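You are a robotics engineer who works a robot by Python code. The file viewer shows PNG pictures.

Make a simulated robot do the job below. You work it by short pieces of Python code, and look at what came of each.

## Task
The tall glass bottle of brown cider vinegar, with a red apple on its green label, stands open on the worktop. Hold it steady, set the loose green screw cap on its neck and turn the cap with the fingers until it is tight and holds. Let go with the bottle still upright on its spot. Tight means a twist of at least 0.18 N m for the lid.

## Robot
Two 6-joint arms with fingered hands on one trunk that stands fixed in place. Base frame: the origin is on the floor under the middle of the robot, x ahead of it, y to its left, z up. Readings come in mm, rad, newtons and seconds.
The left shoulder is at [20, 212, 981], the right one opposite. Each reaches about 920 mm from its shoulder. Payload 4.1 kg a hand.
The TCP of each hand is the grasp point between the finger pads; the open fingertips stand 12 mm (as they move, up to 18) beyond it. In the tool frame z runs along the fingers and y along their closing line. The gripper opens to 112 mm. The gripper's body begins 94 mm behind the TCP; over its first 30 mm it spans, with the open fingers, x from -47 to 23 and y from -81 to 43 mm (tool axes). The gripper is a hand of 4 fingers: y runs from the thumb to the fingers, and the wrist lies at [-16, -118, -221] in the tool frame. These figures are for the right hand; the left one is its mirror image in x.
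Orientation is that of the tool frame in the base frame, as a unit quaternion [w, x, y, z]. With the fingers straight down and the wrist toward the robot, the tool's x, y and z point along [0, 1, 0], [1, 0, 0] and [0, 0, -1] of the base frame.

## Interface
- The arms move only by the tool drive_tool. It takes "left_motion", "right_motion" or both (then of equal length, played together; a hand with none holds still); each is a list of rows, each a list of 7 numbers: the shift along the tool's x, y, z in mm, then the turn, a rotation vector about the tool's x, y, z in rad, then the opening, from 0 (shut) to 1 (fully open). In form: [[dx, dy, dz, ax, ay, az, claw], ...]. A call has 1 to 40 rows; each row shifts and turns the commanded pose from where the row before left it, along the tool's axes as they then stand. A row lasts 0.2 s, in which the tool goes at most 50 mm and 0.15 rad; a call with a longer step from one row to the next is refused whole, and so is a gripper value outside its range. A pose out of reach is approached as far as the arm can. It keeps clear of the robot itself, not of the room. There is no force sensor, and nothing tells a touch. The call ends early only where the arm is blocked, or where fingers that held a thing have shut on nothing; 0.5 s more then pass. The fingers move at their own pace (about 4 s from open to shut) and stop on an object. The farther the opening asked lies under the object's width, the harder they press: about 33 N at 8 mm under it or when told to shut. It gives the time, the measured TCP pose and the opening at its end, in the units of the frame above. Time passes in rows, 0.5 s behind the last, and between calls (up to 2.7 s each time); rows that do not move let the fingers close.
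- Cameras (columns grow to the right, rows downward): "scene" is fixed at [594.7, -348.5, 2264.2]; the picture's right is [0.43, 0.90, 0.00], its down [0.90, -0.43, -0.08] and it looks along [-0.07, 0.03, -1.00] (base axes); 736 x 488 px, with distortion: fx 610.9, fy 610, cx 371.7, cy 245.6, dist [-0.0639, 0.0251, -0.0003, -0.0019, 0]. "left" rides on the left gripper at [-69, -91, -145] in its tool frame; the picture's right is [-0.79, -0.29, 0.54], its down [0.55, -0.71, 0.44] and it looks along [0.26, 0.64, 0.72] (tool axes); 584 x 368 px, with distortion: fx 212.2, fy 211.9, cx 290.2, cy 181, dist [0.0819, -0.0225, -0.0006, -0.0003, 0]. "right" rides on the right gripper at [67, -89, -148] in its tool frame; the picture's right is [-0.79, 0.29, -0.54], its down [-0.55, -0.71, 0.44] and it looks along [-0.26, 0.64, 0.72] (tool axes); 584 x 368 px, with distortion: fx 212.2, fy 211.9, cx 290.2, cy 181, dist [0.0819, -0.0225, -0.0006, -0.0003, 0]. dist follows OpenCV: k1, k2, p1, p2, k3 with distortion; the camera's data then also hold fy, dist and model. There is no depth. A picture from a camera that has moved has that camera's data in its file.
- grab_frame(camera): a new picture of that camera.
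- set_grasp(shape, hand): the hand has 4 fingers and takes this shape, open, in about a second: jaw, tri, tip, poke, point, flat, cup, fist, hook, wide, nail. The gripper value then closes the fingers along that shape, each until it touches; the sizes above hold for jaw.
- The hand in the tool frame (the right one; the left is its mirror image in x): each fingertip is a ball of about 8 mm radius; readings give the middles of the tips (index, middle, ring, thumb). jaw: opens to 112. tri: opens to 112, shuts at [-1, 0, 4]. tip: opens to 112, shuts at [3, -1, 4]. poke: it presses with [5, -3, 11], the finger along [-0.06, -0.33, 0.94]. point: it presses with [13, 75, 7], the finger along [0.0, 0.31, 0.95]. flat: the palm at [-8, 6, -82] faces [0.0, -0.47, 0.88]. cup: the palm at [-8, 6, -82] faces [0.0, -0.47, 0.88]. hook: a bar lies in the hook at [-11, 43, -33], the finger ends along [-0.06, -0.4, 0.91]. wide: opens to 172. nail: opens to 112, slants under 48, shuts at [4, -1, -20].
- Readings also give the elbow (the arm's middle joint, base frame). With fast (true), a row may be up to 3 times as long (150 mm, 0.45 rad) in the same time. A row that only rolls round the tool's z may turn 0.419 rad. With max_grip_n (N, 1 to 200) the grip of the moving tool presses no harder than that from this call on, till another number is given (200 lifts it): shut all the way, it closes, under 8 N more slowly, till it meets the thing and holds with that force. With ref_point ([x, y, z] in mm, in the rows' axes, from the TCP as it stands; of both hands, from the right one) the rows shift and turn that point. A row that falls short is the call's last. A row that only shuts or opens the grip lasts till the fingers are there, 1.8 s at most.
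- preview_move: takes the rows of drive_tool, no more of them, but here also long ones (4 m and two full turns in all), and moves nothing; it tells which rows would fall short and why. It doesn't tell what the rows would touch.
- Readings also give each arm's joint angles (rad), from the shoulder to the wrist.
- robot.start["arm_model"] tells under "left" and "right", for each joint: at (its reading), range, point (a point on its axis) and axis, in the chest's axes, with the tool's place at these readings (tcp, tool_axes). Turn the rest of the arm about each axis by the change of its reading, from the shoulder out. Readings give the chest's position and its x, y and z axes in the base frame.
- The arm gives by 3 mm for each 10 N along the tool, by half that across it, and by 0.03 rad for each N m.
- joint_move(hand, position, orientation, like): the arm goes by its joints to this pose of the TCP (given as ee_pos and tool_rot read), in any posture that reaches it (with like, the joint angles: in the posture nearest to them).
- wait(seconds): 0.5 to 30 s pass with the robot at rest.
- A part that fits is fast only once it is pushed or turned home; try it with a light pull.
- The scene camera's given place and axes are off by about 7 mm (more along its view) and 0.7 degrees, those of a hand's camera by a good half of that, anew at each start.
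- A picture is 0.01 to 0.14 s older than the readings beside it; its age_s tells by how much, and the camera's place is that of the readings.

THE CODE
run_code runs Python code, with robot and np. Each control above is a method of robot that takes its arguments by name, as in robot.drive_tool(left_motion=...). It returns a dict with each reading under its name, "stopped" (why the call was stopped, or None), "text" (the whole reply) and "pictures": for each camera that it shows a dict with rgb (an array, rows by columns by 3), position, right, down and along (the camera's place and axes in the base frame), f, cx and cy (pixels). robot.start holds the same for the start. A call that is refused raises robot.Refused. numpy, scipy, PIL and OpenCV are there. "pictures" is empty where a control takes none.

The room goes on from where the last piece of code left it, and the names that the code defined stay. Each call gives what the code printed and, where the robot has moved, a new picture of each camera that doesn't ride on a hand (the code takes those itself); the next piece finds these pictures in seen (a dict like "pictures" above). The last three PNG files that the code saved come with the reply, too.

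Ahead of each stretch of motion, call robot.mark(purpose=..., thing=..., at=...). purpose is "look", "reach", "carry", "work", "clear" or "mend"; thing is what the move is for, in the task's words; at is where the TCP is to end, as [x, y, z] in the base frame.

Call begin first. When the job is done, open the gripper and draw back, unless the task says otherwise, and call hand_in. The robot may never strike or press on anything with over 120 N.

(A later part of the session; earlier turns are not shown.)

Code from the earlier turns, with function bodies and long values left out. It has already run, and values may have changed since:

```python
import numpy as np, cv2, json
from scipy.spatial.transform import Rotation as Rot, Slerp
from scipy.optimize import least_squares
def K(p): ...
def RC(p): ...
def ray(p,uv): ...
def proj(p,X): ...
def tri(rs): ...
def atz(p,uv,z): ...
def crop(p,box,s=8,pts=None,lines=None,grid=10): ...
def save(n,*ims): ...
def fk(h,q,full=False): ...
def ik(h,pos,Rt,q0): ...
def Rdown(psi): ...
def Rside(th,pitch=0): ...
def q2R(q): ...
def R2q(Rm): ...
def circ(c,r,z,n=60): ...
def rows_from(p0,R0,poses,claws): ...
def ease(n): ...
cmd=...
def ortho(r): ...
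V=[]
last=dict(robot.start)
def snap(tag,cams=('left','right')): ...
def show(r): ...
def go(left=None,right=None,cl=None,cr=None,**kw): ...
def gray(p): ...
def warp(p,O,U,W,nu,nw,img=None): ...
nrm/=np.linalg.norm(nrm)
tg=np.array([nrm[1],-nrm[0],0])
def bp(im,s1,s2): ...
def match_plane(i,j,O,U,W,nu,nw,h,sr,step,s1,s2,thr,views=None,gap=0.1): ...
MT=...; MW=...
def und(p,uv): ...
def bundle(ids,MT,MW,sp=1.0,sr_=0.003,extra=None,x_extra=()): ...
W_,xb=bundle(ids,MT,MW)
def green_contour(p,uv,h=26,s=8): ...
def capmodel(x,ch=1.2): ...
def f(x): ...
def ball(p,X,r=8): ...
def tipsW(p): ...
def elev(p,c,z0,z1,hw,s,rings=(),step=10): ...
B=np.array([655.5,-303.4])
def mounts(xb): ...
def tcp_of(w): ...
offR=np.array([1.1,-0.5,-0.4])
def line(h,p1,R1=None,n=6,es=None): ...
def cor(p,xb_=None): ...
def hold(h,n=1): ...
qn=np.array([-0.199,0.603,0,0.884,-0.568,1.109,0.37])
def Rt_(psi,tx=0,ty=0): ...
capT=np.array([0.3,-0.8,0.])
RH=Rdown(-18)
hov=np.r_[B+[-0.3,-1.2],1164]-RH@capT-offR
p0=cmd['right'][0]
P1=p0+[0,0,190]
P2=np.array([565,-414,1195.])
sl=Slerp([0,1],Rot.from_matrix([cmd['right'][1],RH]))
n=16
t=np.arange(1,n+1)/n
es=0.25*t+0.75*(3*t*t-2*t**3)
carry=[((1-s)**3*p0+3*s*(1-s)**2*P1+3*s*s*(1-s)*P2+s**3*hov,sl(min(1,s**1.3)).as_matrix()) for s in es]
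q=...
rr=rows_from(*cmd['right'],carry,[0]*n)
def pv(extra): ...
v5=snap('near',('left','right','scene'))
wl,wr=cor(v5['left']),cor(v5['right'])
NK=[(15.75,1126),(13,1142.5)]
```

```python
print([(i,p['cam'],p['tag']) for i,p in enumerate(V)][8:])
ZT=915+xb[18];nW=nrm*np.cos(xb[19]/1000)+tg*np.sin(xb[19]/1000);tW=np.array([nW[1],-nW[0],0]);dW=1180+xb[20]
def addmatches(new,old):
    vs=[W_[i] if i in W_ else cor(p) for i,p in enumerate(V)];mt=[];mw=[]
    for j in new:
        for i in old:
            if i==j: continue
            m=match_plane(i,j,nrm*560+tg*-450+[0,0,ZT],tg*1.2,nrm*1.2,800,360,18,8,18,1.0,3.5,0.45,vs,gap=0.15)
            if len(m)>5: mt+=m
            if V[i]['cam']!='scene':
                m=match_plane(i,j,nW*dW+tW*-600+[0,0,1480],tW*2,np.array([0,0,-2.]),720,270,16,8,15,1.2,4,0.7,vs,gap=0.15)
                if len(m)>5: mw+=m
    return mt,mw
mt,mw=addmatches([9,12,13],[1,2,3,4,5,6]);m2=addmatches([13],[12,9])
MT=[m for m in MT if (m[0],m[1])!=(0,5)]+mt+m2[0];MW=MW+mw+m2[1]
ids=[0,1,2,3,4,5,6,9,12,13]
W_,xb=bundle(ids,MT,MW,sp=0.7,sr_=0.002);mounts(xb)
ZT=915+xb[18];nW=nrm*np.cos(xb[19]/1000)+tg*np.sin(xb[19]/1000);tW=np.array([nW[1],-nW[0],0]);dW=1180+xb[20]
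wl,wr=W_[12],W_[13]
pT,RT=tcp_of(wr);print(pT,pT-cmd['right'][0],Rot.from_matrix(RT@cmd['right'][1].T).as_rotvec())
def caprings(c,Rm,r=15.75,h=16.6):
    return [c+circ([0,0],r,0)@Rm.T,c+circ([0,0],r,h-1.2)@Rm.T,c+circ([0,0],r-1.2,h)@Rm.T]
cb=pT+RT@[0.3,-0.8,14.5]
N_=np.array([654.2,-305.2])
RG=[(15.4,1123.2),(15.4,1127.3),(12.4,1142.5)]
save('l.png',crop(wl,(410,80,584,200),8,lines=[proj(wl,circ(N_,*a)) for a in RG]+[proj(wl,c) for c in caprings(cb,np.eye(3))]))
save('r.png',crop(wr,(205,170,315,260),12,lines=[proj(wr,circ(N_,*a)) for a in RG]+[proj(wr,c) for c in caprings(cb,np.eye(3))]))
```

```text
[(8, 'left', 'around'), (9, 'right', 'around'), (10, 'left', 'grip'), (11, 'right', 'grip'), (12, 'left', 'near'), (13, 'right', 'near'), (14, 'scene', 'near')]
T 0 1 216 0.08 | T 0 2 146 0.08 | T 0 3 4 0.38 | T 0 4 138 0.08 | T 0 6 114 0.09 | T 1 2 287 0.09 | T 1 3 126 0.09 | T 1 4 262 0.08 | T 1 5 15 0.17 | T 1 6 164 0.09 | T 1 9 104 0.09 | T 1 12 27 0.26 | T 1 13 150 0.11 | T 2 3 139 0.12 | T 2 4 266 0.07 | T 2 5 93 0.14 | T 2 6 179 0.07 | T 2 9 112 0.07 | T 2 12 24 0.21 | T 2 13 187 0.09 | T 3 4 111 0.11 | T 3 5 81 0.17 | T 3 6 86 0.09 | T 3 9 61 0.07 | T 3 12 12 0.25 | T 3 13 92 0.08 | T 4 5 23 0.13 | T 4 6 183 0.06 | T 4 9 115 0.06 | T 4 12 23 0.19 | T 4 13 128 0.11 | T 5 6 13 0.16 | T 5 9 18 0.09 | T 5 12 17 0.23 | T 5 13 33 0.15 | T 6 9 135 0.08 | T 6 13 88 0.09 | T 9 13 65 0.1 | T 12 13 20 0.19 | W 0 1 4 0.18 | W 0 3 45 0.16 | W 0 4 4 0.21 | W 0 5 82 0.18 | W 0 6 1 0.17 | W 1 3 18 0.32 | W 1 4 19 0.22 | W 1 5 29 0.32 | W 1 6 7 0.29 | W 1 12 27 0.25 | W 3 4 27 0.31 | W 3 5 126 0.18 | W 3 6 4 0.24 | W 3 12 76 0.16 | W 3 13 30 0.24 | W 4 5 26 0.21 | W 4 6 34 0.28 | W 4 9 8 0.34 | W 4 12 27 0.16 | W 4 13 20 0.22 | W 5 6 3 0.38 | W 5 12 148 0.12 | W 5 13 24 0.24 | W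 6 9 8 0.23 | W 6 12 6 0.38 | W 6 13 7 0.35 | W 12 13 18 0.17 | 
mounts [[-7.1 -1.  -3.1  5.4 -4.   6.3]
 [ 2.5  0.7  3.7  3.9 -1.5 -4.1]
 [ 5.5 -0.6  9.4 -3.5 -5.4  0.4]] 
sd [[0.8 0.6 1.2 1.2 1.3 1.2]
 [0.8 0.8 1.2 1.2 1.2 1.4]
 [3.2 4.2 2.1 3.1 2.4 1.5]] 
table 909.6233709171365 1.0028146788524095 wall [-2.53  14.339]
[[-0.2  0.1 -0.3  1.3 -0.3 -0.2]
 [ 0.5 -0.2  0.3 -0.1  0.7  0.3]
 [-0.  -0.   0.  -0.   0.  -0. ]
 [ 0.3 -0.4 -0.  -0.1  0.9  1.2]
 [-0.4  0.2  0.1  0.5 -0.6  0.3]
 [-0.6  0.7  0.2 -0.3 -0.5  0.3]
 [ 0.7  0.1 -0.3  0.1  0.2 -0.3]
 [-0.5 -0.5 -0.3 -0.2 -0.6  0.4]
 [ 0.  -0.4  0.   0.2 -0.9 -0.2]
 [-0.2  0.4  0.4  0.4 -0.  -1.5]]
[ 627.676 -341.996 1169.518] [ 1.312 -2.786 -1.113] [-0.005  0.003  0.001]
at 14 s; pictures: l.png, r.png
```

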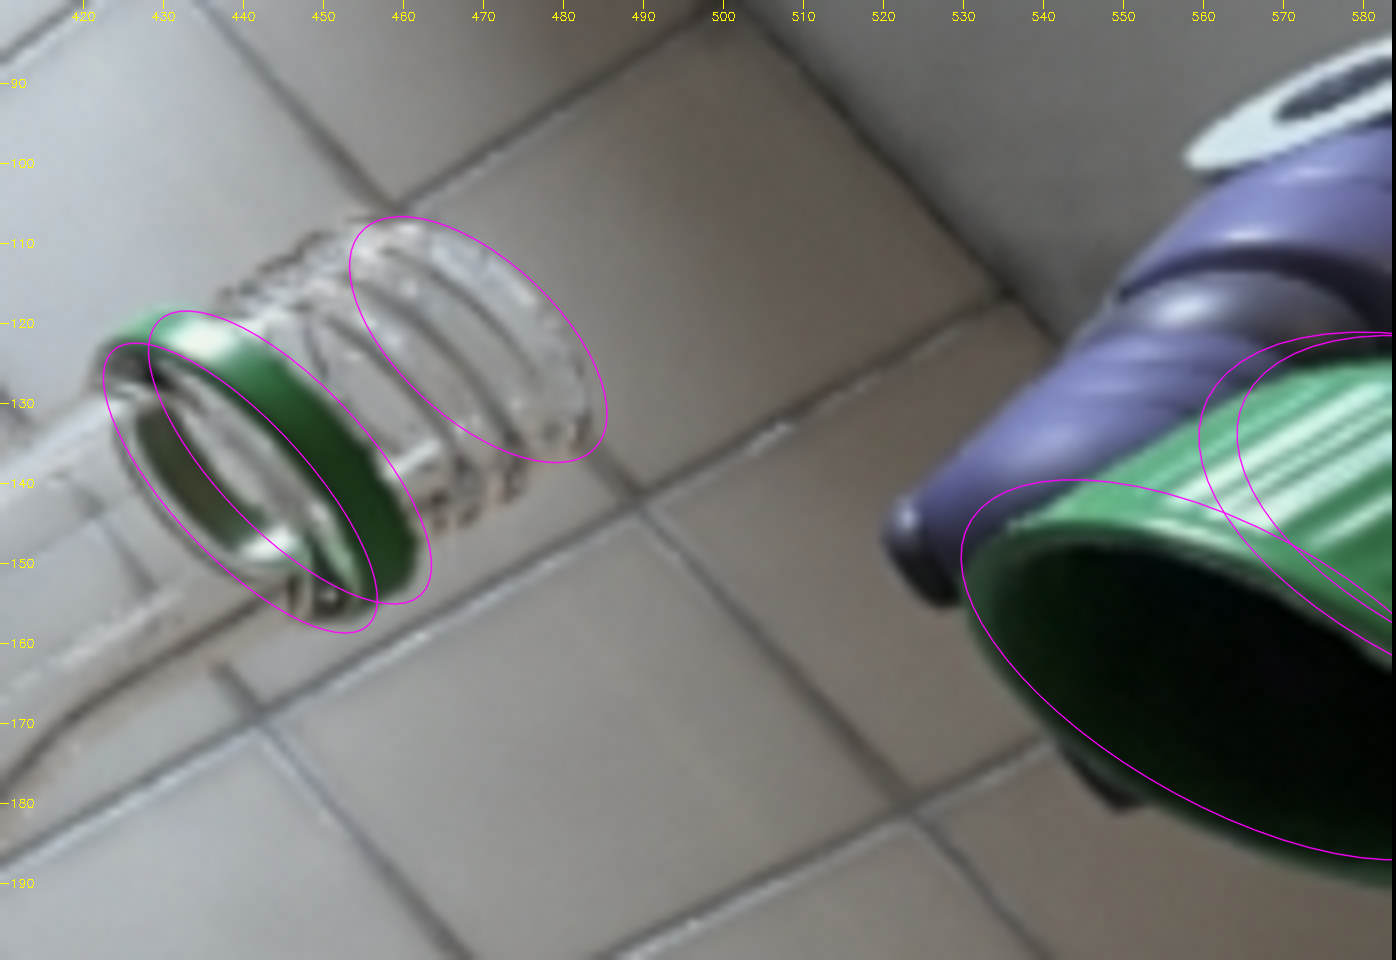

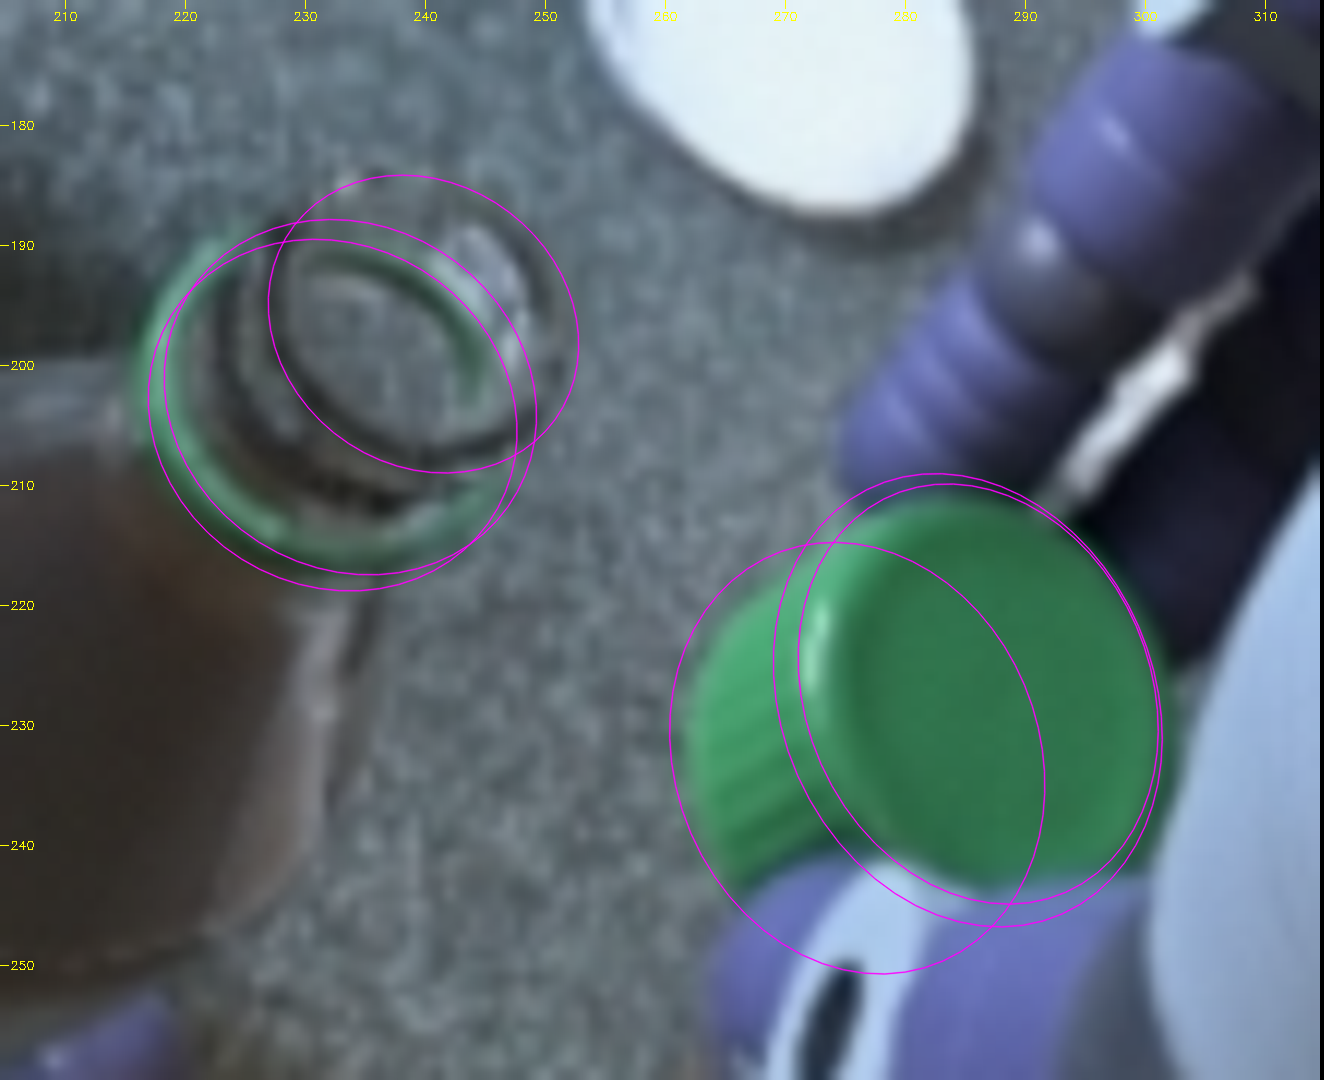

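```python
def uncrop(pts,o,s): return (np.array(pts,float)+0.5)/s-0.5+o
def dcurve(p,X,pts):
    c=proj(p,X).astype(np.float32).reshape(-1,1,2)
    return np.array([-cv2.pointPolygonTest(c,(float(u),float(v)),True) for u,v in pts])
def dhull(p,X,pts):
    c=proj(p,X);a=np.linspace(0,2*np.pi,360,endpoint=False);D=np.c_[np.cos(a),np.sin(a)]
    return (np.array(pts)@D.T-(c@D.T).max(0)).max(1)
lb=uncrop([(967,590),(975,555),(1000,532),(1050,521),(1120,524),(1200,543),(1280,574),(1385,630),(1385,882),(1300,866),(1200,828),(1100,768),(1030,705),(985,645)],(410,80),8)
ls=uncrop([(1100,478),(1200,420),(1260,385),(1330,363),(1385,358)],(410,80),8)
rs_=uncrop([(688,750),(700,660),(745,595),(700,835),(735,890),(880,510),(950,497),(1030,515),(1100,565),(1150,640),(1172,730),(1165,815)],(205,170),12)
def f(x):
    Rm=Rot.from_rotvec([x[3],x[4],0]).as_matrix();g=caprings(x[:3],Rm,x[5],x[6])
    return np.r_[dhull(wl,g[0],lb)/1.5,dhull(wl,np.vstack(g),ls)/1.5,dhull(wr,np.vstack(g),rs_),(x[5]-15.6),(x[6]-16.6)]
s=least_squares(f,[*cb,0,0,15.6,16.6],x_scale=[1,1,1,.03,.03,1,1]);xc=s.x;print(xc,s.fun.std(),'in tool',RT.T@(xc[:3]-pT),np.degrees(xc[3:5]))
ringL=uncrop([(93,365),(105,342),(150,318),(190,313),(250,335),(310,378),(370,445),(410,505),(420,560),(405,592),(370,610),(330,620)],(410,80),8)
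ringLb=uncrop([(140,343),(200,368),(260,415),(315,480),(350,540)],(410,80),8)
ringR=uncrop([(205,238),(160,290),(132,370),(145,470),(200,540),(280,578),(370,580),(450,552),(500,495)],(205,170),12)
def f2(x):
    g=[circ(x[:2],x[3],x[2]-x[4]),circ(x[:2],x[3],x[2])]
    return np.r_[dhull(wl,np.vstack(g),ringL),dhull(wl,g[0],ringLb),dhull(wr,np.vstack(g),ringR)]
s=least_squares(f2,[654,-305,1127,15.3,4]);xn=s.x;print(xn,s.fun.std())
N_=xn[:2];RG=[(xn[3],xn[2]-xn[4]),(xn[3],xn[2]),(12.2,xn[2]+15)]
g=caprings(xc[:3],Rot.from_rotvec([xc[3],xc[4],0]).as_matrix(),xc[5],xc[6])
save('l.png',crop(wl,(410,80,584,200),8,lines=[proj(wl,circ(N_,*a)) for a in RG]+[proj(wl,c) for c in g]))
save('r.png',crop(wr,(205,170,315,260),12,lines=[proj(wr,circ(N_,*a)) for a in RG]+[proj(wr,c) for c in g]))
save('e.png',elev(wl,N_,860,1160,55,3.3,[(32.5,912),(32.5,1040)]+RG))
```

```text
[ 626.172 -343.423 1154.157   -0.021    0.018   15.48    16.978] 0.2502544481225025 in tool [-1.652 -1.113 15.372] [-1.195  1.043]
[ 654.182 -304.156 1126.86    15.396    4.107] 0.4588910874894422
at 14 s; pictures: l.png, r.png, e.png
```

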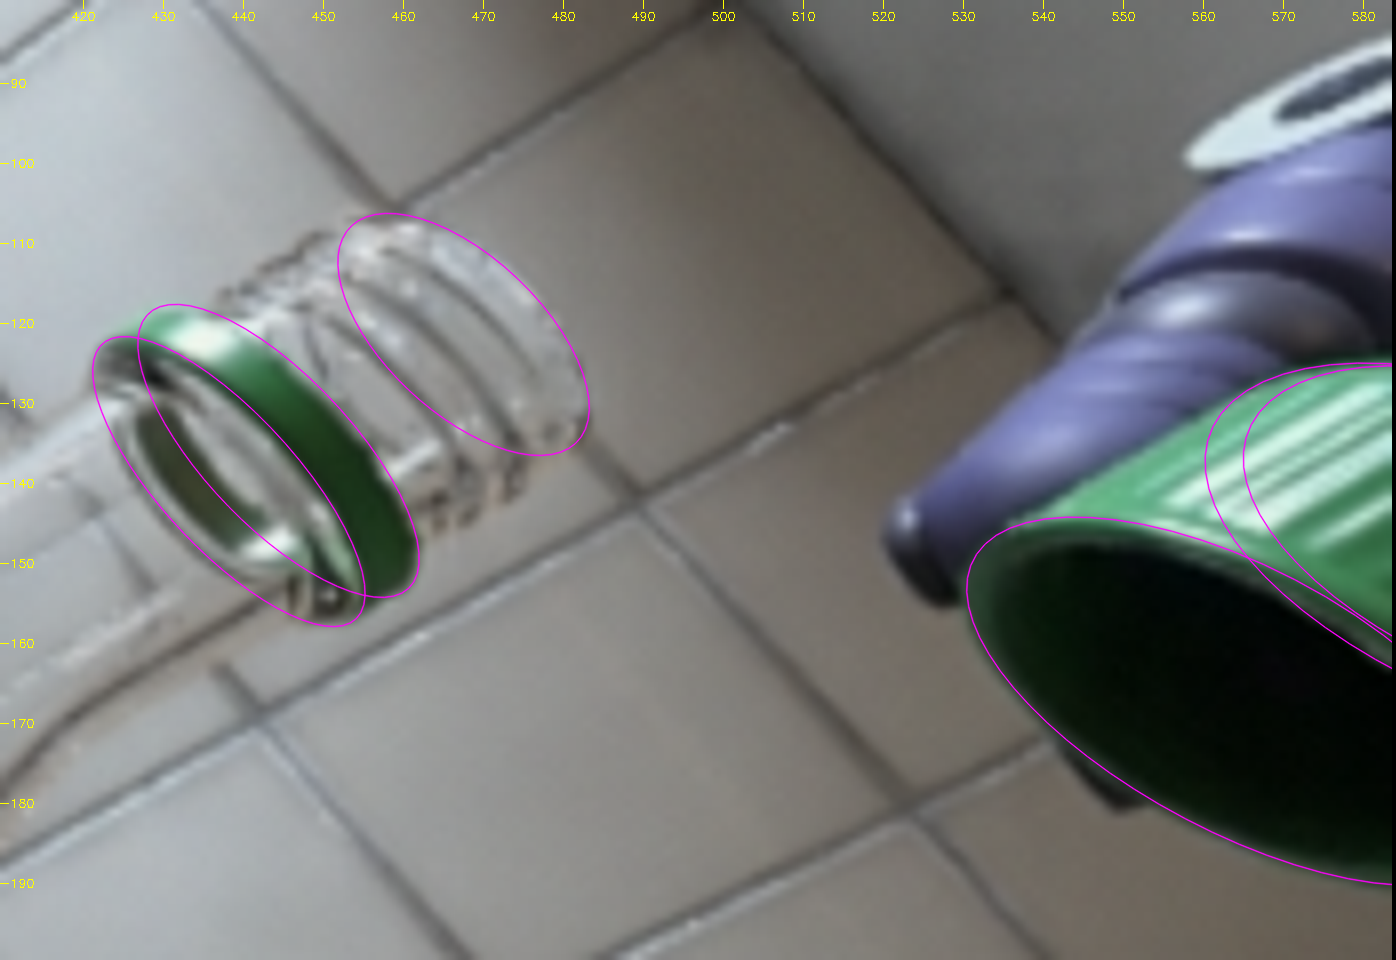

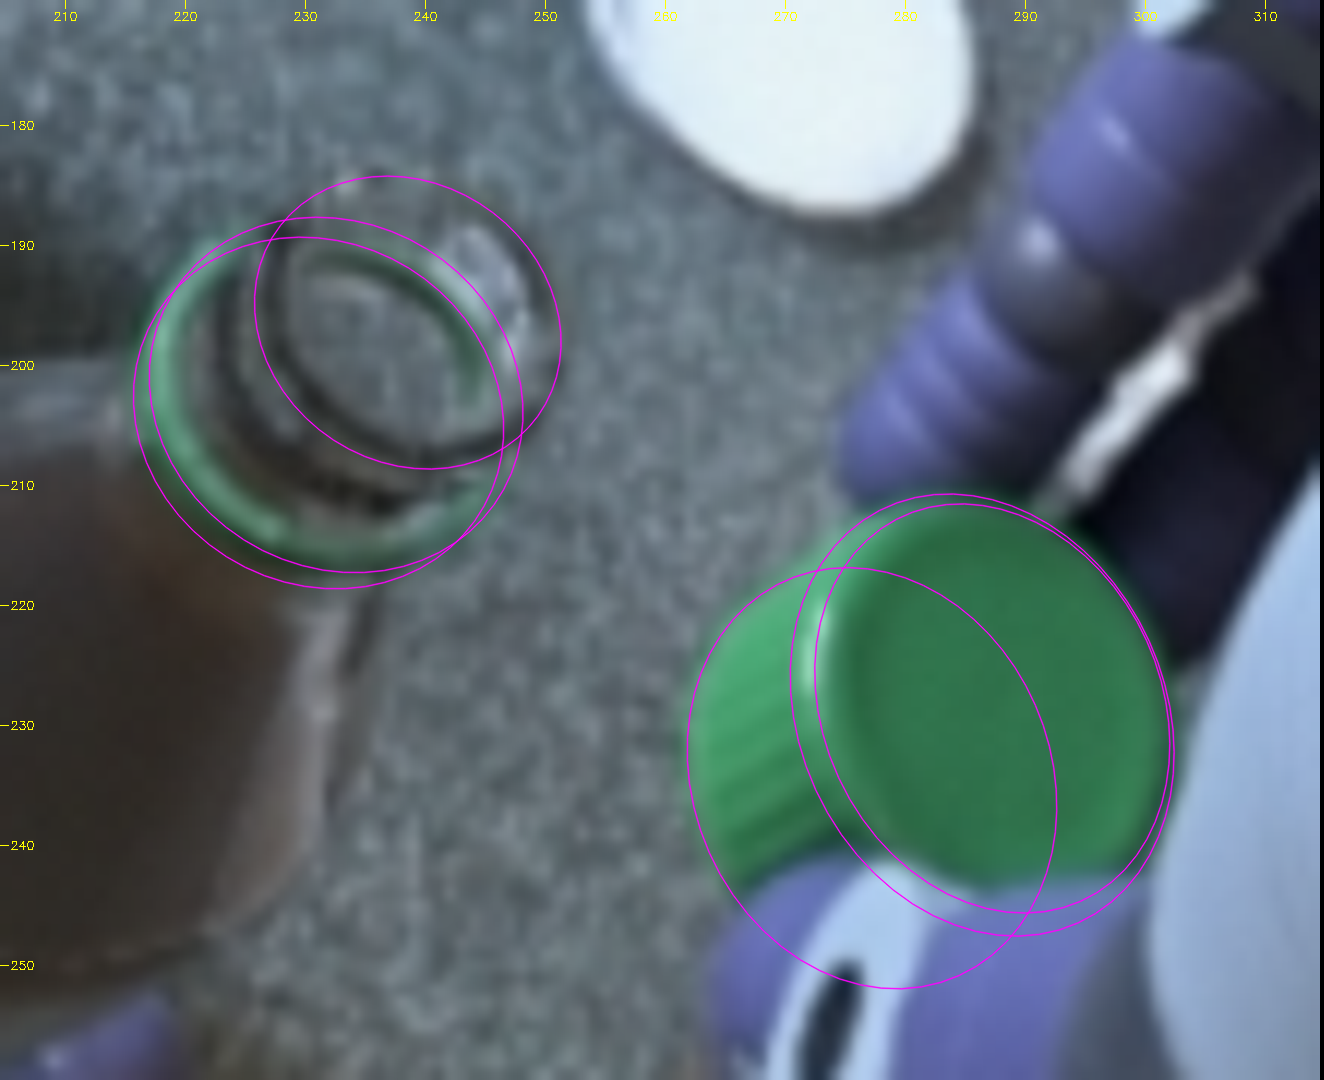

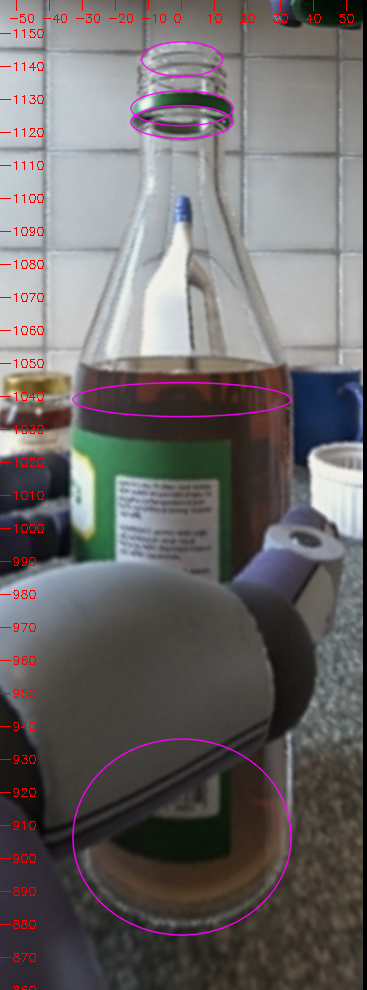

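```python
capT=RT.T@(xc[:3]-pT);offR=pT-cmd['right'][0]
TC=Rot.from_rotvec([0.014,-0.013,0]).as_matrix()
def cap_pose(zb,psi,dxy=(0,0)):
    Rm=TC@Rdown(psi);return np.r_[N_+dxy,zb]-Rm@capT-offR,Rm
p1,R1=cap_pose(1146,-9);print(ik('right',p1+offR,R1,qn))
ps=line('right',p1,R1,n=4);z0=cmd['right'][0][2]
for k,w in enumerate([0.1,0.3,0.65,1]): ps[k][0][2]=z0+(p1[2]-z0)*w
r=go(right=ps,cr=0)
def reg(p,refs=(1,2,4,13)):
    # refine one right-hand view against the fixed ones on worktop and wall
    w=cor(p);Xs=[];us=[]
    for i in refs:
        vs=[W_[i],w]
        m=match_plane(0,1,nrm*560+tg*-450+[0,0,ZT],tg*1.2,nrm*1.2,800,360,18,8,18,1.0,3.5,0.45,vs,gap=0.15)
        if V[i]['cam']!='scene': m+=match_plane(0,1,nW*dW+tW*-600+[0,0,1480],tW*2,np.array([0,0,-2.]),720,270,16,8,15,1.2,4,0.7,vs,gap=0.15)
        Xs+=[k[5] for k in m];us+=[k[3] for k in m]
    Xs=np.array(Xs);us=np.array(us);R0=RC(w)
    def mk(x):
        Rm=R0@Rot.from_rotvec(x[3:]/1000).as_matrix();return dict(w,position=w['position']+x[:3],right=Rm[:,0],down=Rm[:,1],along=Rm[:,2])
    s=least_squares(lambda x:np.r_[(proj(mk(x),Xs)-us).ravel()/0.3,x[:3]/1.5,x[3:]/3],np.zeros(6),loss='soft_l1')
    s=least_squares(lambda x:np.r_[(proj(mk(x),Xs)-us).ravel()/0.3,x[:3]/1.5,x[3:]/3],s.x,loss='cauchy')
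    print('reg',len(Xs),s.x.round(1),np.median(np.abs(s.fun)).round(2))
    return mk(s.x)
def look(tag,zb=None):
    global wl,wr,pT,RT
    v=snap(tag);wr=reg(v['right']);wl=reg(v['left'],(12,))
    pT,RT=tcp_of(wr);cb=pT+RT@capT
    print('tcp',pT.round(1),'-cmd',(pT-cmd['right'][0]).round(1),Rot.from_matrix(RT@cmd['right'][1].T).as_rotvec().round(4).tolist(),'cap by hand',cb.round(1))
    g=caprings(cb if zb is None else np.r_[N_,zb],np.eye(3),15.5,17)
    save('l.png',elev(wl,N_,1105,1180,36,9,step=5),elev(wl,N_,1105,1180,36,9,RG+g,step=5))
    save('r.png',crop(wr,(245,190,320,275),9),crop(wr,(245,190,320,275),9,lines=[proj(wr,circ(N_,*a)) for a in RG[:2]]+[proj(wr,c) for c in g]))
    LK[tag]=(wl,wr,pT,RT)
LK={}
look('hover')
```

```text
(array([-0.205,  0.669,  0.   ,  0.636, -0.512,  1.25 ,  0.262]), np.float64(6.015803396859651e-13))
t 15.8 stopped None
left [657.0, -303.5, 1003.2] err [ 1.  -0.6  0.5] roterr(base) [ 0.004 -0.001 -0.005] w 52.7 tips [[-9.6, 37.3, 3.8], [11.0, 37.3, 4.9], [32.0, 36.7, -0.8], [0.9, -37.9, 3.2]] q [-0.838, 1.29, 0.0, 1.056, 0.819, -0.855, 0.677]
right [655.1, -300.1, 1162.8] err [1.1 0.  0.3] roterr(base) [-0.001  0.001  0.004] w 22.7 tips [[8.4, 18.2, 4.1], [-10.7, 17.0, 3.3], [-26.6, -23.6, -63.3], [-0.2, -20.8, 3.2]] q [-0.211, 0.668, 0.0, 0.639, -0.513, 1.25, 0.265]
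reg 620 [ 0.5  0.1 -0.   1.8 -1.4  0.2] 0.27
reg 459 [ 0.2  0.3  0.1  0.2 -0.8 -0.1] 0.19
tcp [ 654.9 -301.2 1161.9] -cmd [ 0.9 -1.1 -0.6] [-0.0005, -0.0008, 0.0038] cap by hand [ 653.8 -302.5 1146.5]
at 16 s; pictures: scene, l.png, r.png
```

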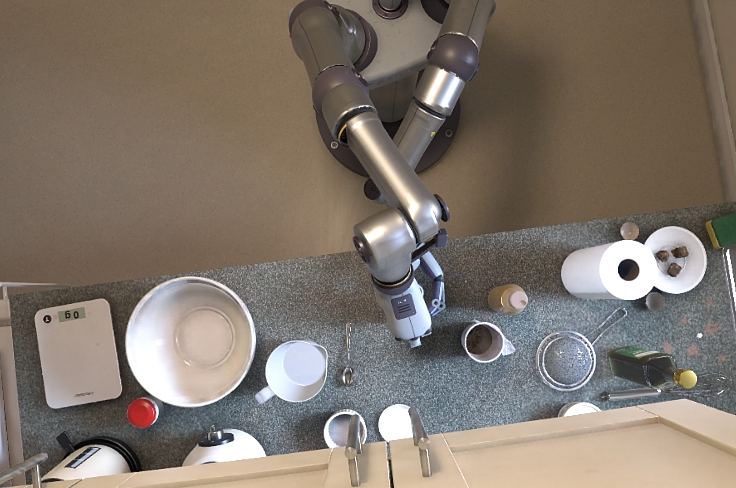

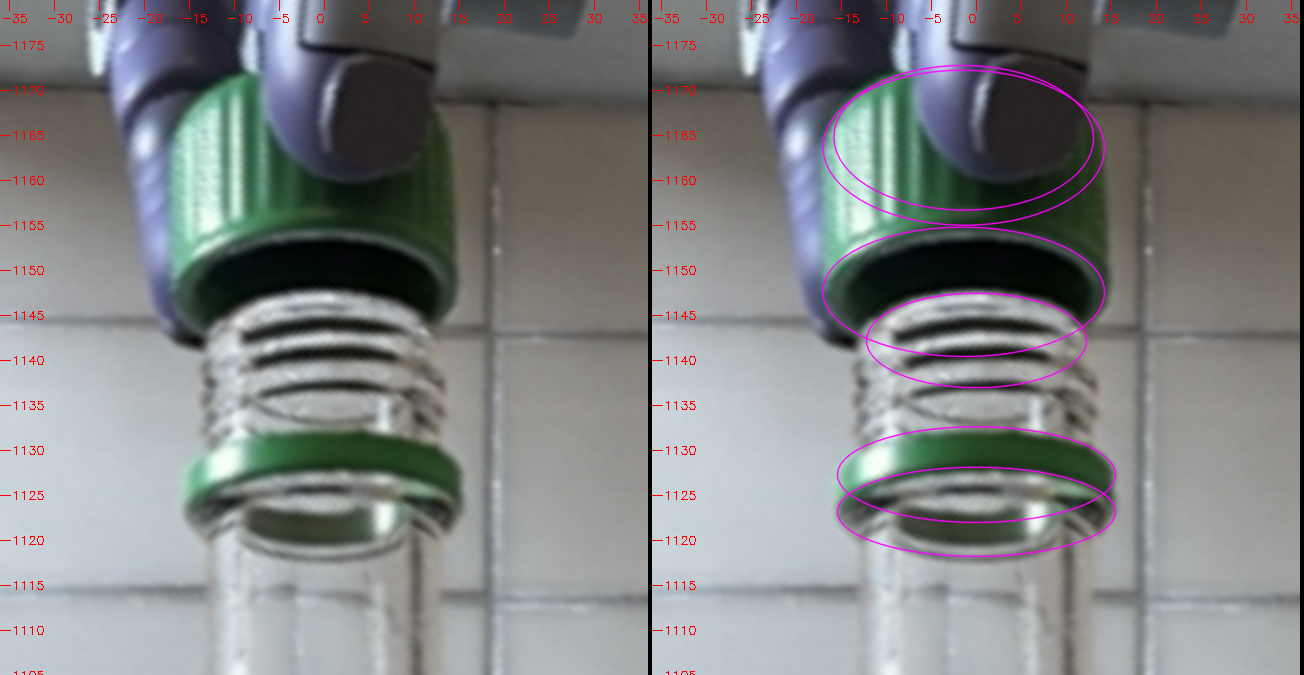

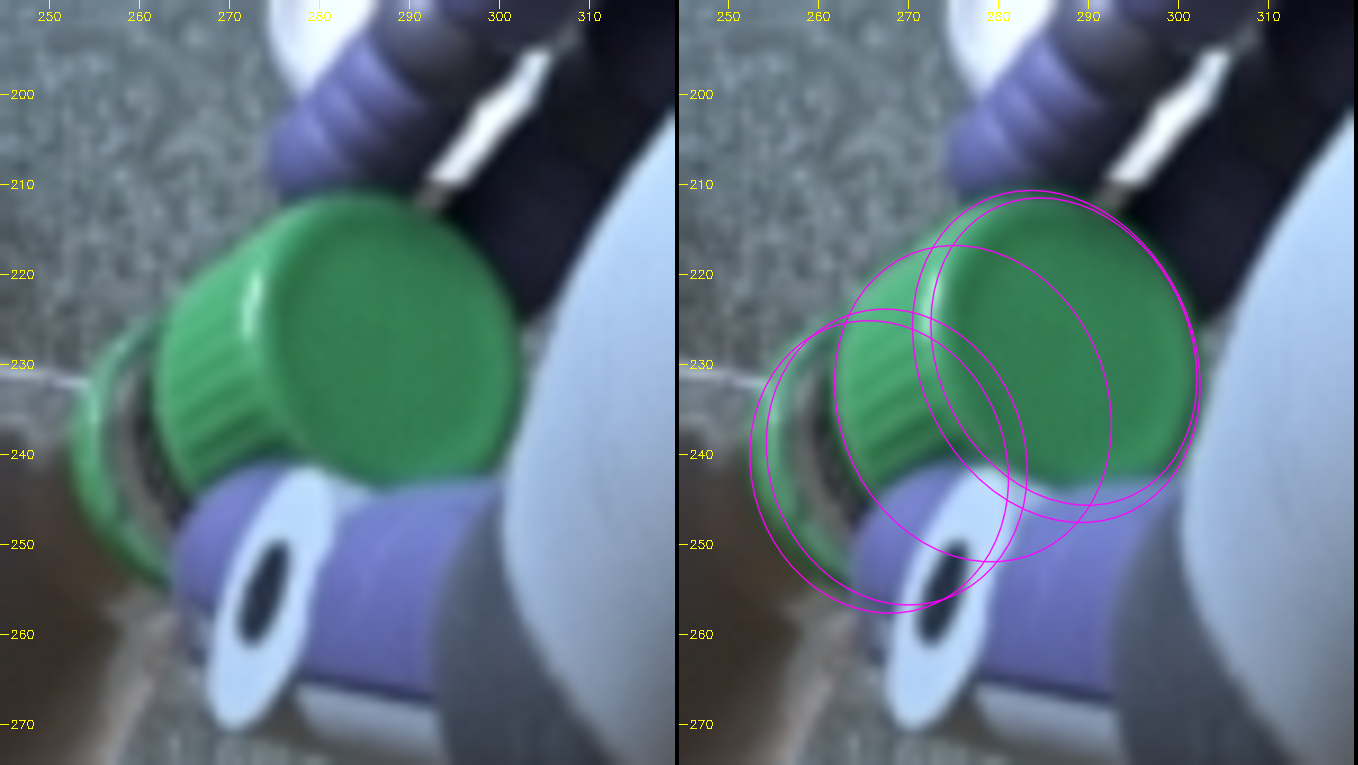

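```python
offR=np.array([0.9,-1.1,-0.7])
ps=[cap_pose(z,a) for z,a in[(1145,-9),(1142.5,-9),(1139.5,-8),(1136.5,-4),(1134,0),(1132,3),(1130.5,5)]]
print(ik('right',ps[-1][0]+offR,ps[-1][1],qn))
r=go(right=ps,cr=0)
look('set')
```

```text
(array([-0.151,  0.668,  0.   ,  0.619, -0.325,  1.231, -0.042]), np.float64(2.1647990293422162e-13))
t 17.5 stopped None
left [656.4, -303.4, 1003.3] err [ 0.4 -0.5  0.6] roterr(base) [ 0.003  0.002 -0.004] w 51.9 tips [[-9.0, 36.8, 4.9], [11.0, 37.3, 4.9], [32.0, 36.7, -0.8], [0.9, -37.9, 3.2]] q [-0.838, 1.29, 0.0, 1.059, 0.819, -0.855, 0.677]
right [655.4, -302.2, 1147.2] err [ 1.4 -0.7  0.6] roterr(base) [ 0.001 -0.001 -0.001] w 22.9 tips [[8.4, 19.6, 3.3], [-10.7, 17.0, 3.3], [-26.6, -23.6, -63.3], [-0.2, -20.8, 3.2]] q [-0.152, 0.674, 0.0, 0.604, -0.323, 1.239, -0.044]
reg 595 [ 0.5 -0.6  0.8 -2.5  1.  -0.2] 0.38
reg 448 [ 0.2  0.2  0.6  0.1 -1.3 -0.3] 0.35
tcp [ 655.1 -302.6 1146.5] -cmd [ 1.1 -1.1 -0.1] [-0.0008, 0.0009, 0.0009] cap by hand [ 654.3 -304.2 1131.1]
at 18 s; pictures: scene, l.png, r.png
```

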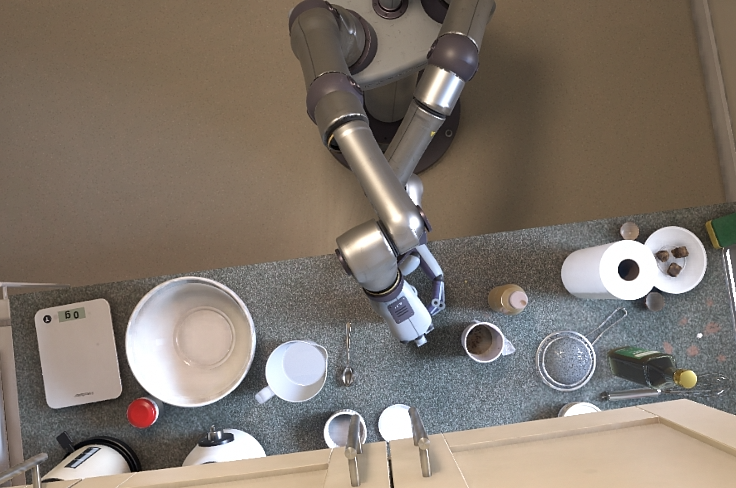

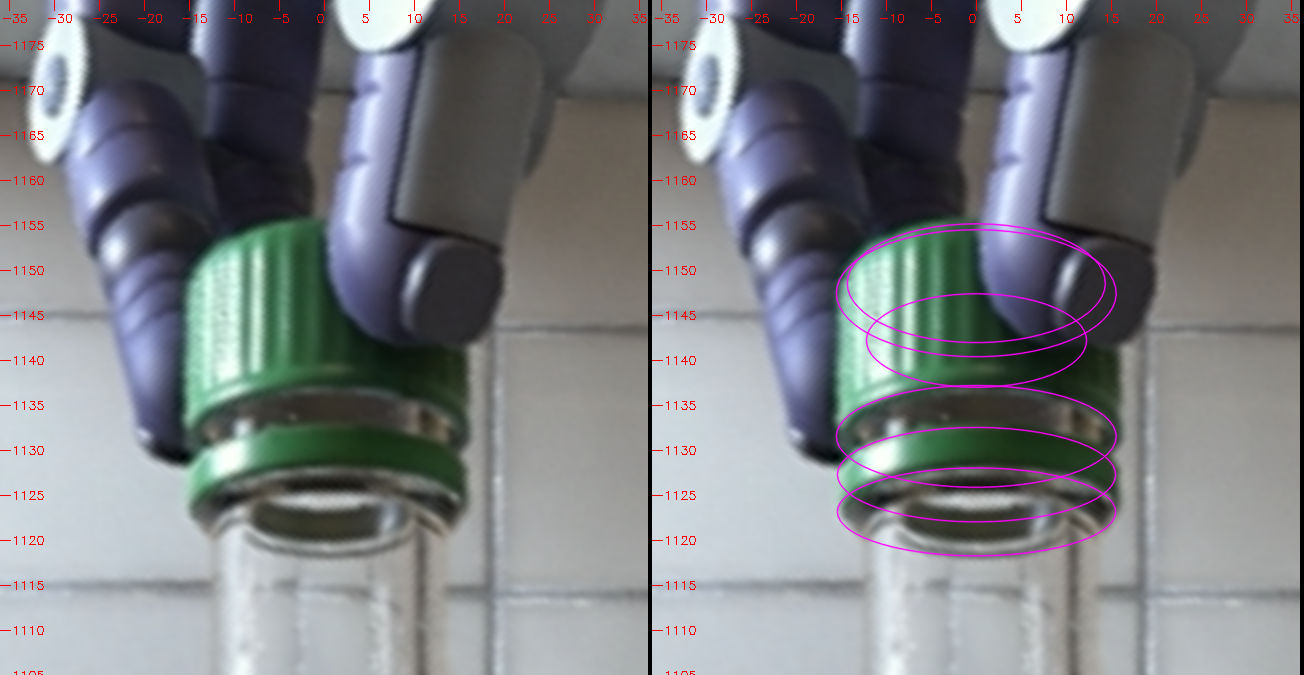

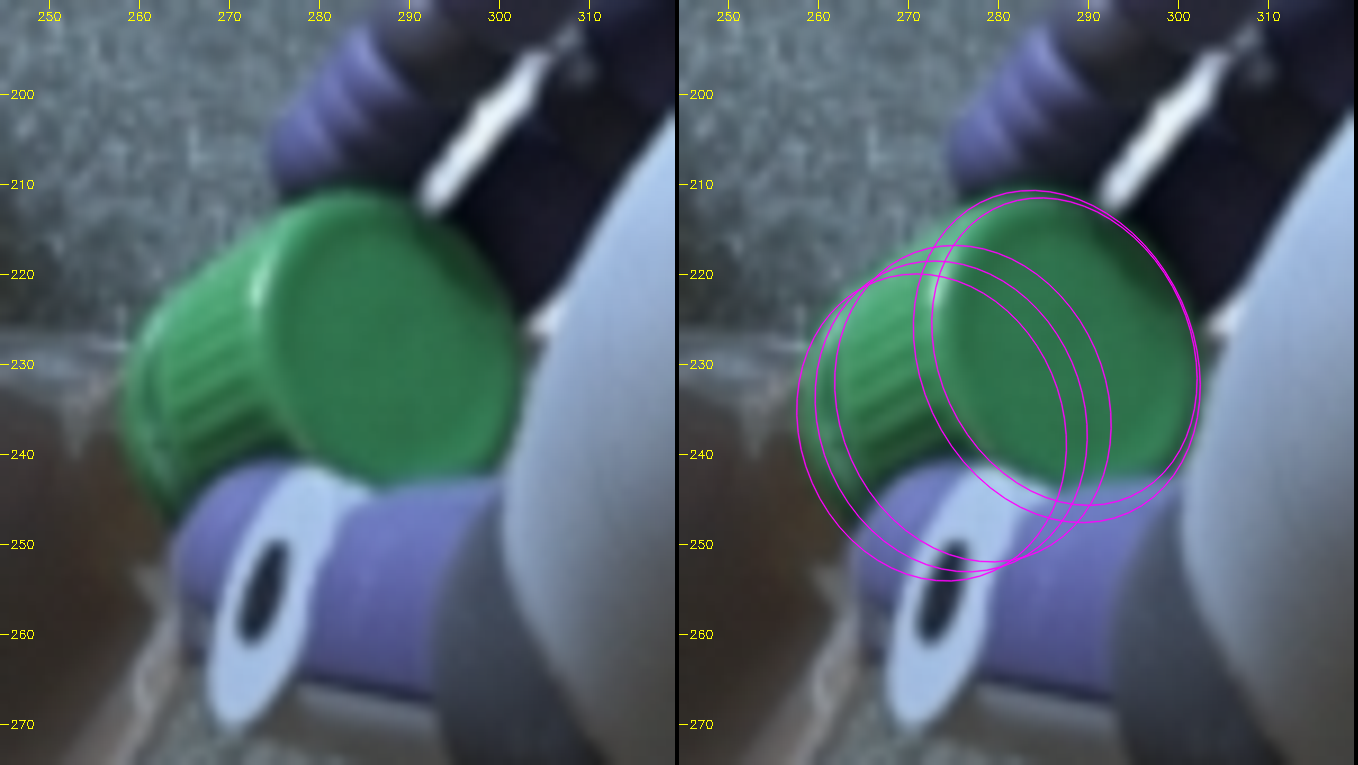

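```python
ps=[cap_pose(1129.3,5)]+[cap_pose(1128.8-0.6*s,5-50*s) for s in ease(9)]
print(ik('right',ps[-1][0]+offR,ps[-1][1],qn))
robot.mark(purpose='work',thing='green screw cap',at=(ps[-1][0]+offR).round(1).tolist())
r=go(right=ps,cr=0)
look('s1')
```

```text
(array([-0.275,  0.751,  0.   ,  0.684, -0.872,  1.415,  0.987]), np.float64(3.371775572005077e-13))
t 20.0 stopped None
left [655.9, -302.7, 1002.4] err [-0.1  0.2 -0.3] roterr(base) [ 0.004 -0.001 -0.005] w 51.8 tips [[-8.8, 36.2, 3.6], [11.0, 37.3, 4.9], [32.0, 36.7, -0.8], [0.4, -38.0, 3.1]] q [-0.838, 1.29, 0.0, 1.059, 0.819, -0.855, 0.677]
right [654.1, -304.0, 1145.6] err [-0.9 -1.1  1.3] roterr(base) [ 0.002 -0.004  0.003] w 22.7 tips [[9.1, 17.5, 4.6], [-10.7, 17.0, 3.3], [-26.6, -23.6, -63.3], [0.6, -20.7, 2.8]] q [-0.278, 0.747, 0.0, 0.688, -0.873, 1.412, 0.986]
reg 581 [ 0.4  0.5 -0.6  0.9 -2.  -1.3] 0.23
reg 428 [ 0.4  0.5  0.5 -0.1 -1.2 -0.4] 0.4
tcp [ 655.2 -304.5 1145.4] -cmd [ 0.2 -1.6  1.1] [0.0003, -0.003, 0.0041] cap by hand [ 653.5 -304.7 1130. ]
at 20 s; pictures: scene, l.png, r.png
```

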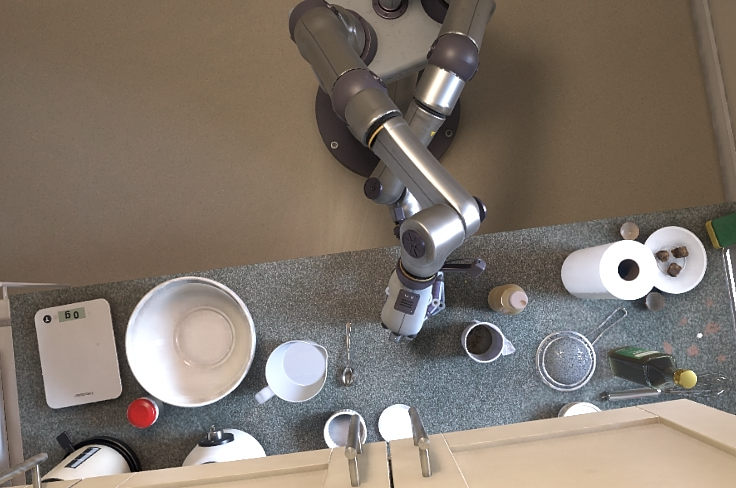

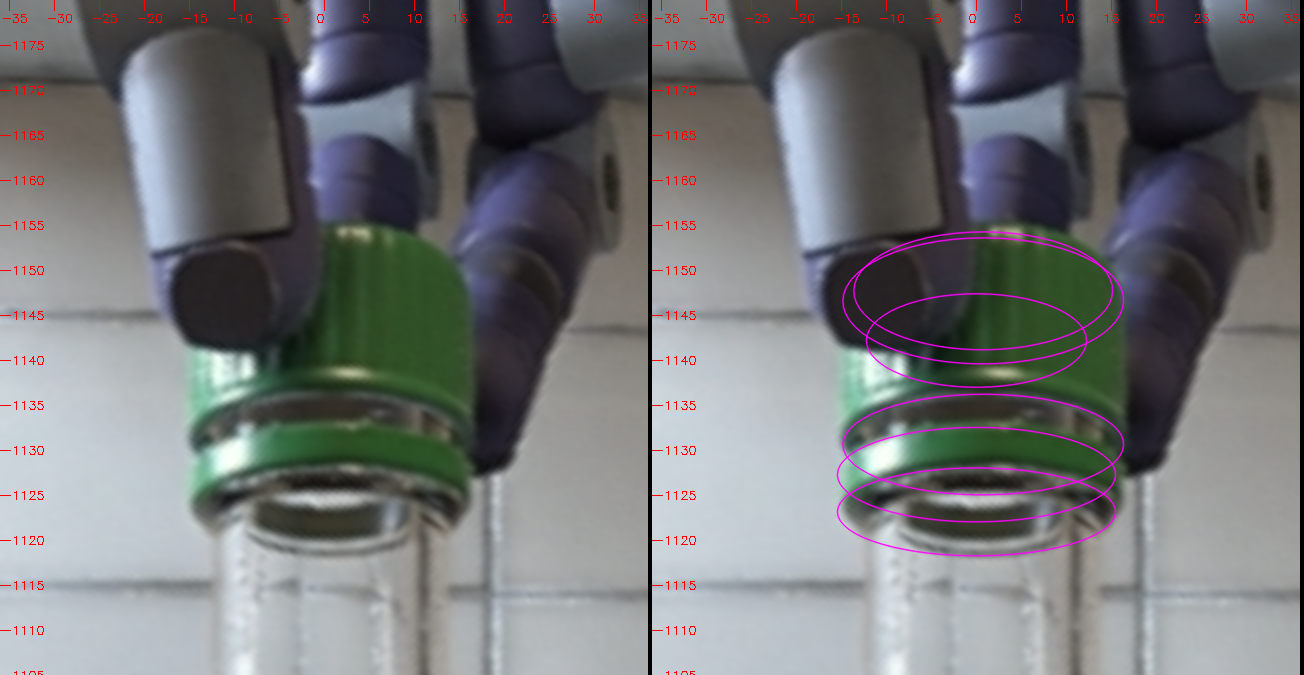

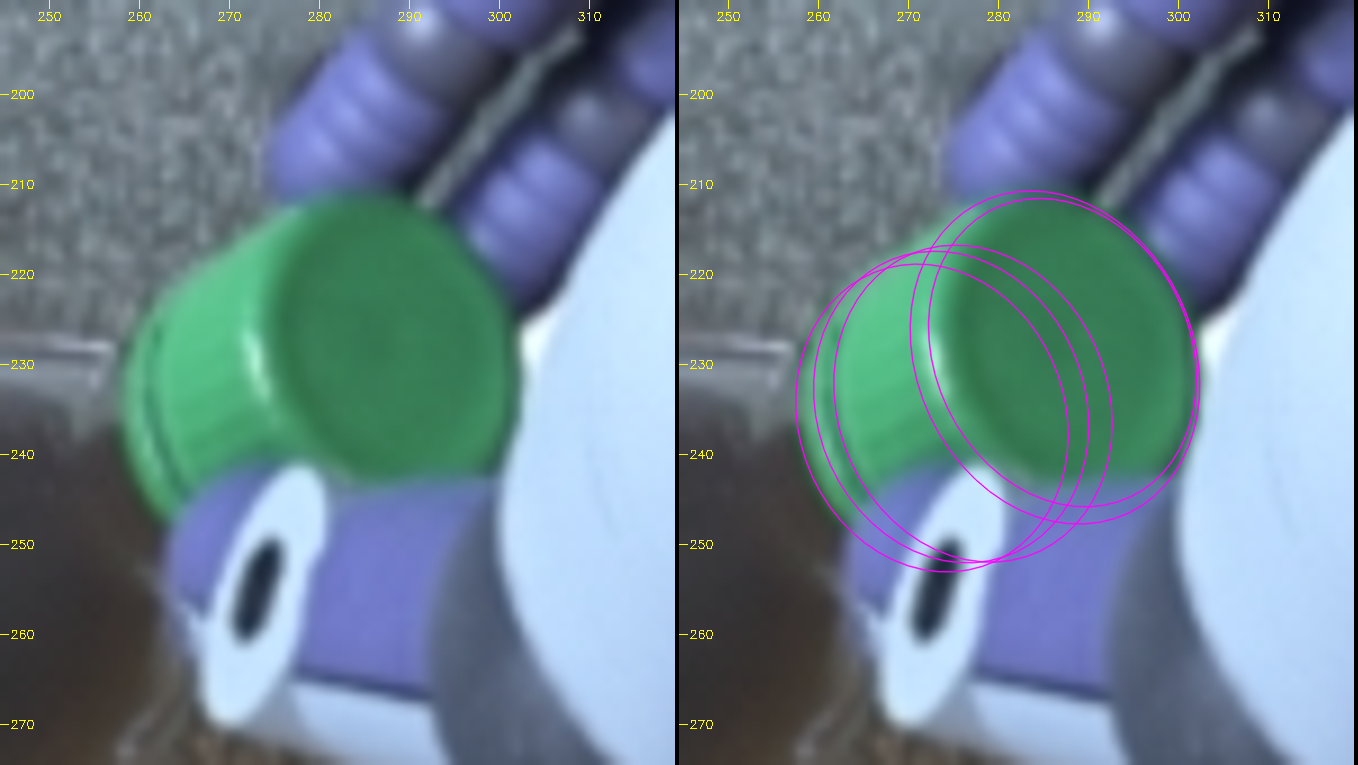

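```python
GC=np.array([-1.1,-1.0,3.7]);N2=N_+[-0.2,-0.3]
def gpose(zc,psi,tx=-6):
    Rm=Rt_(psi,tx);return np.r_[N2,zc]-Rm@GC-offR,Rm
A0,A1=20,-57
for a in(A0,A1): print(ik('right',gpose(1140,a)[0]+offR,gpose(1140,a)[1],qn))
OP=0.40
def regrip(zc,a_from,a_to=A0,force=14):
    p0,R0=cmd['right'];g0=p0+offR+R0@GC;R1=Rt_(a_to,-6);sl=Slerp([0,1],Rot.from_matrix([R0,R1]))
    n=int(np.ceil(abs(a_to-a_from)*1.25/8.3))
    ps=hold('right')
    for s in ease(n):
        Rm=sl(min(1,s)).as_matrix();ps.append((g0+(np.r_[N2,zc]-g0)*s-Rm@GC-offR,Rm))
    ps.append(ps[-1])
    return ps,[OP]*(n+1)+[0]
def stroke(zc,a0,a1,dz,slow=1):
    n=int(np.ceil(abs(a1-a0)*1.25/8.3*slow))
    return [gpose(zc-0.8*min(1,4*s)-dz*s,a0+(a1-a0)*s) for s in ease(n)]
ps,cl=regrip(1140,-45)
robot.mark(purpose='work',thing='green screw cap',at=(ps[-1][0]+offR).round(1).tolist())
r=go(right=ps,cr=cl)
look('g2',1130.4)
```

```text
(array([-0.087,  0.625,  0.   ,  0.656, -0.095,  1.171, -0.384]), np.float64(2.1384003935344454e-11))
(array([-0.311,  0.768,  0.   ,  0.768, -1.051,  1.475,  1.261]), np.float64(7.033680399008195e-13))
t 25.1 stopped None
left [656.2, -302.6, 1002.2] err [ 0.2  0.3 -0.5] roterr(base) [ 0.005  0.001 -0.004] w 51.6 tips [[-9.0, 37.1, 5.0], [11.0, 37.3, 4.9], [32.0, 36.7, -0.8], [-0.6, -37.3, 4.0]] q [-0.838, 1.29, 0.0, 1.059, 0.819, -0.855, 0.677]
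right [654.3, -302.3, 1141.4] err [ 1.  -0.2 -3.1] roterr(base) [-0.006  0.004  0.004] w 25.7 tips [[8.1, 19.8, 4.3], [-11.5, 19.0, 4.1], [-27.1, -22.3, -53.7], [0.2, -21.3, 2.8]] q [-0.087, 0.627, 0.0, 0.654, -0.096, 1.173, -0.387]
reg 470 [ 0.9  1.   1.1  0.8 -1.1 -1.9] 0.33
reg 440 [ 0.2  0.2  0.6  0.3 -1.4 -0.2] 0.36
tcp [ 654.  -303.3 1142.5] -cmd [ 0.7 -1.2 -2. ] [-0.0049, 0.003, 0.0046] cap by hand [ 654.9 -304.8 1127.1]
at 25 s; pictures: scene, l.png, r.png
```

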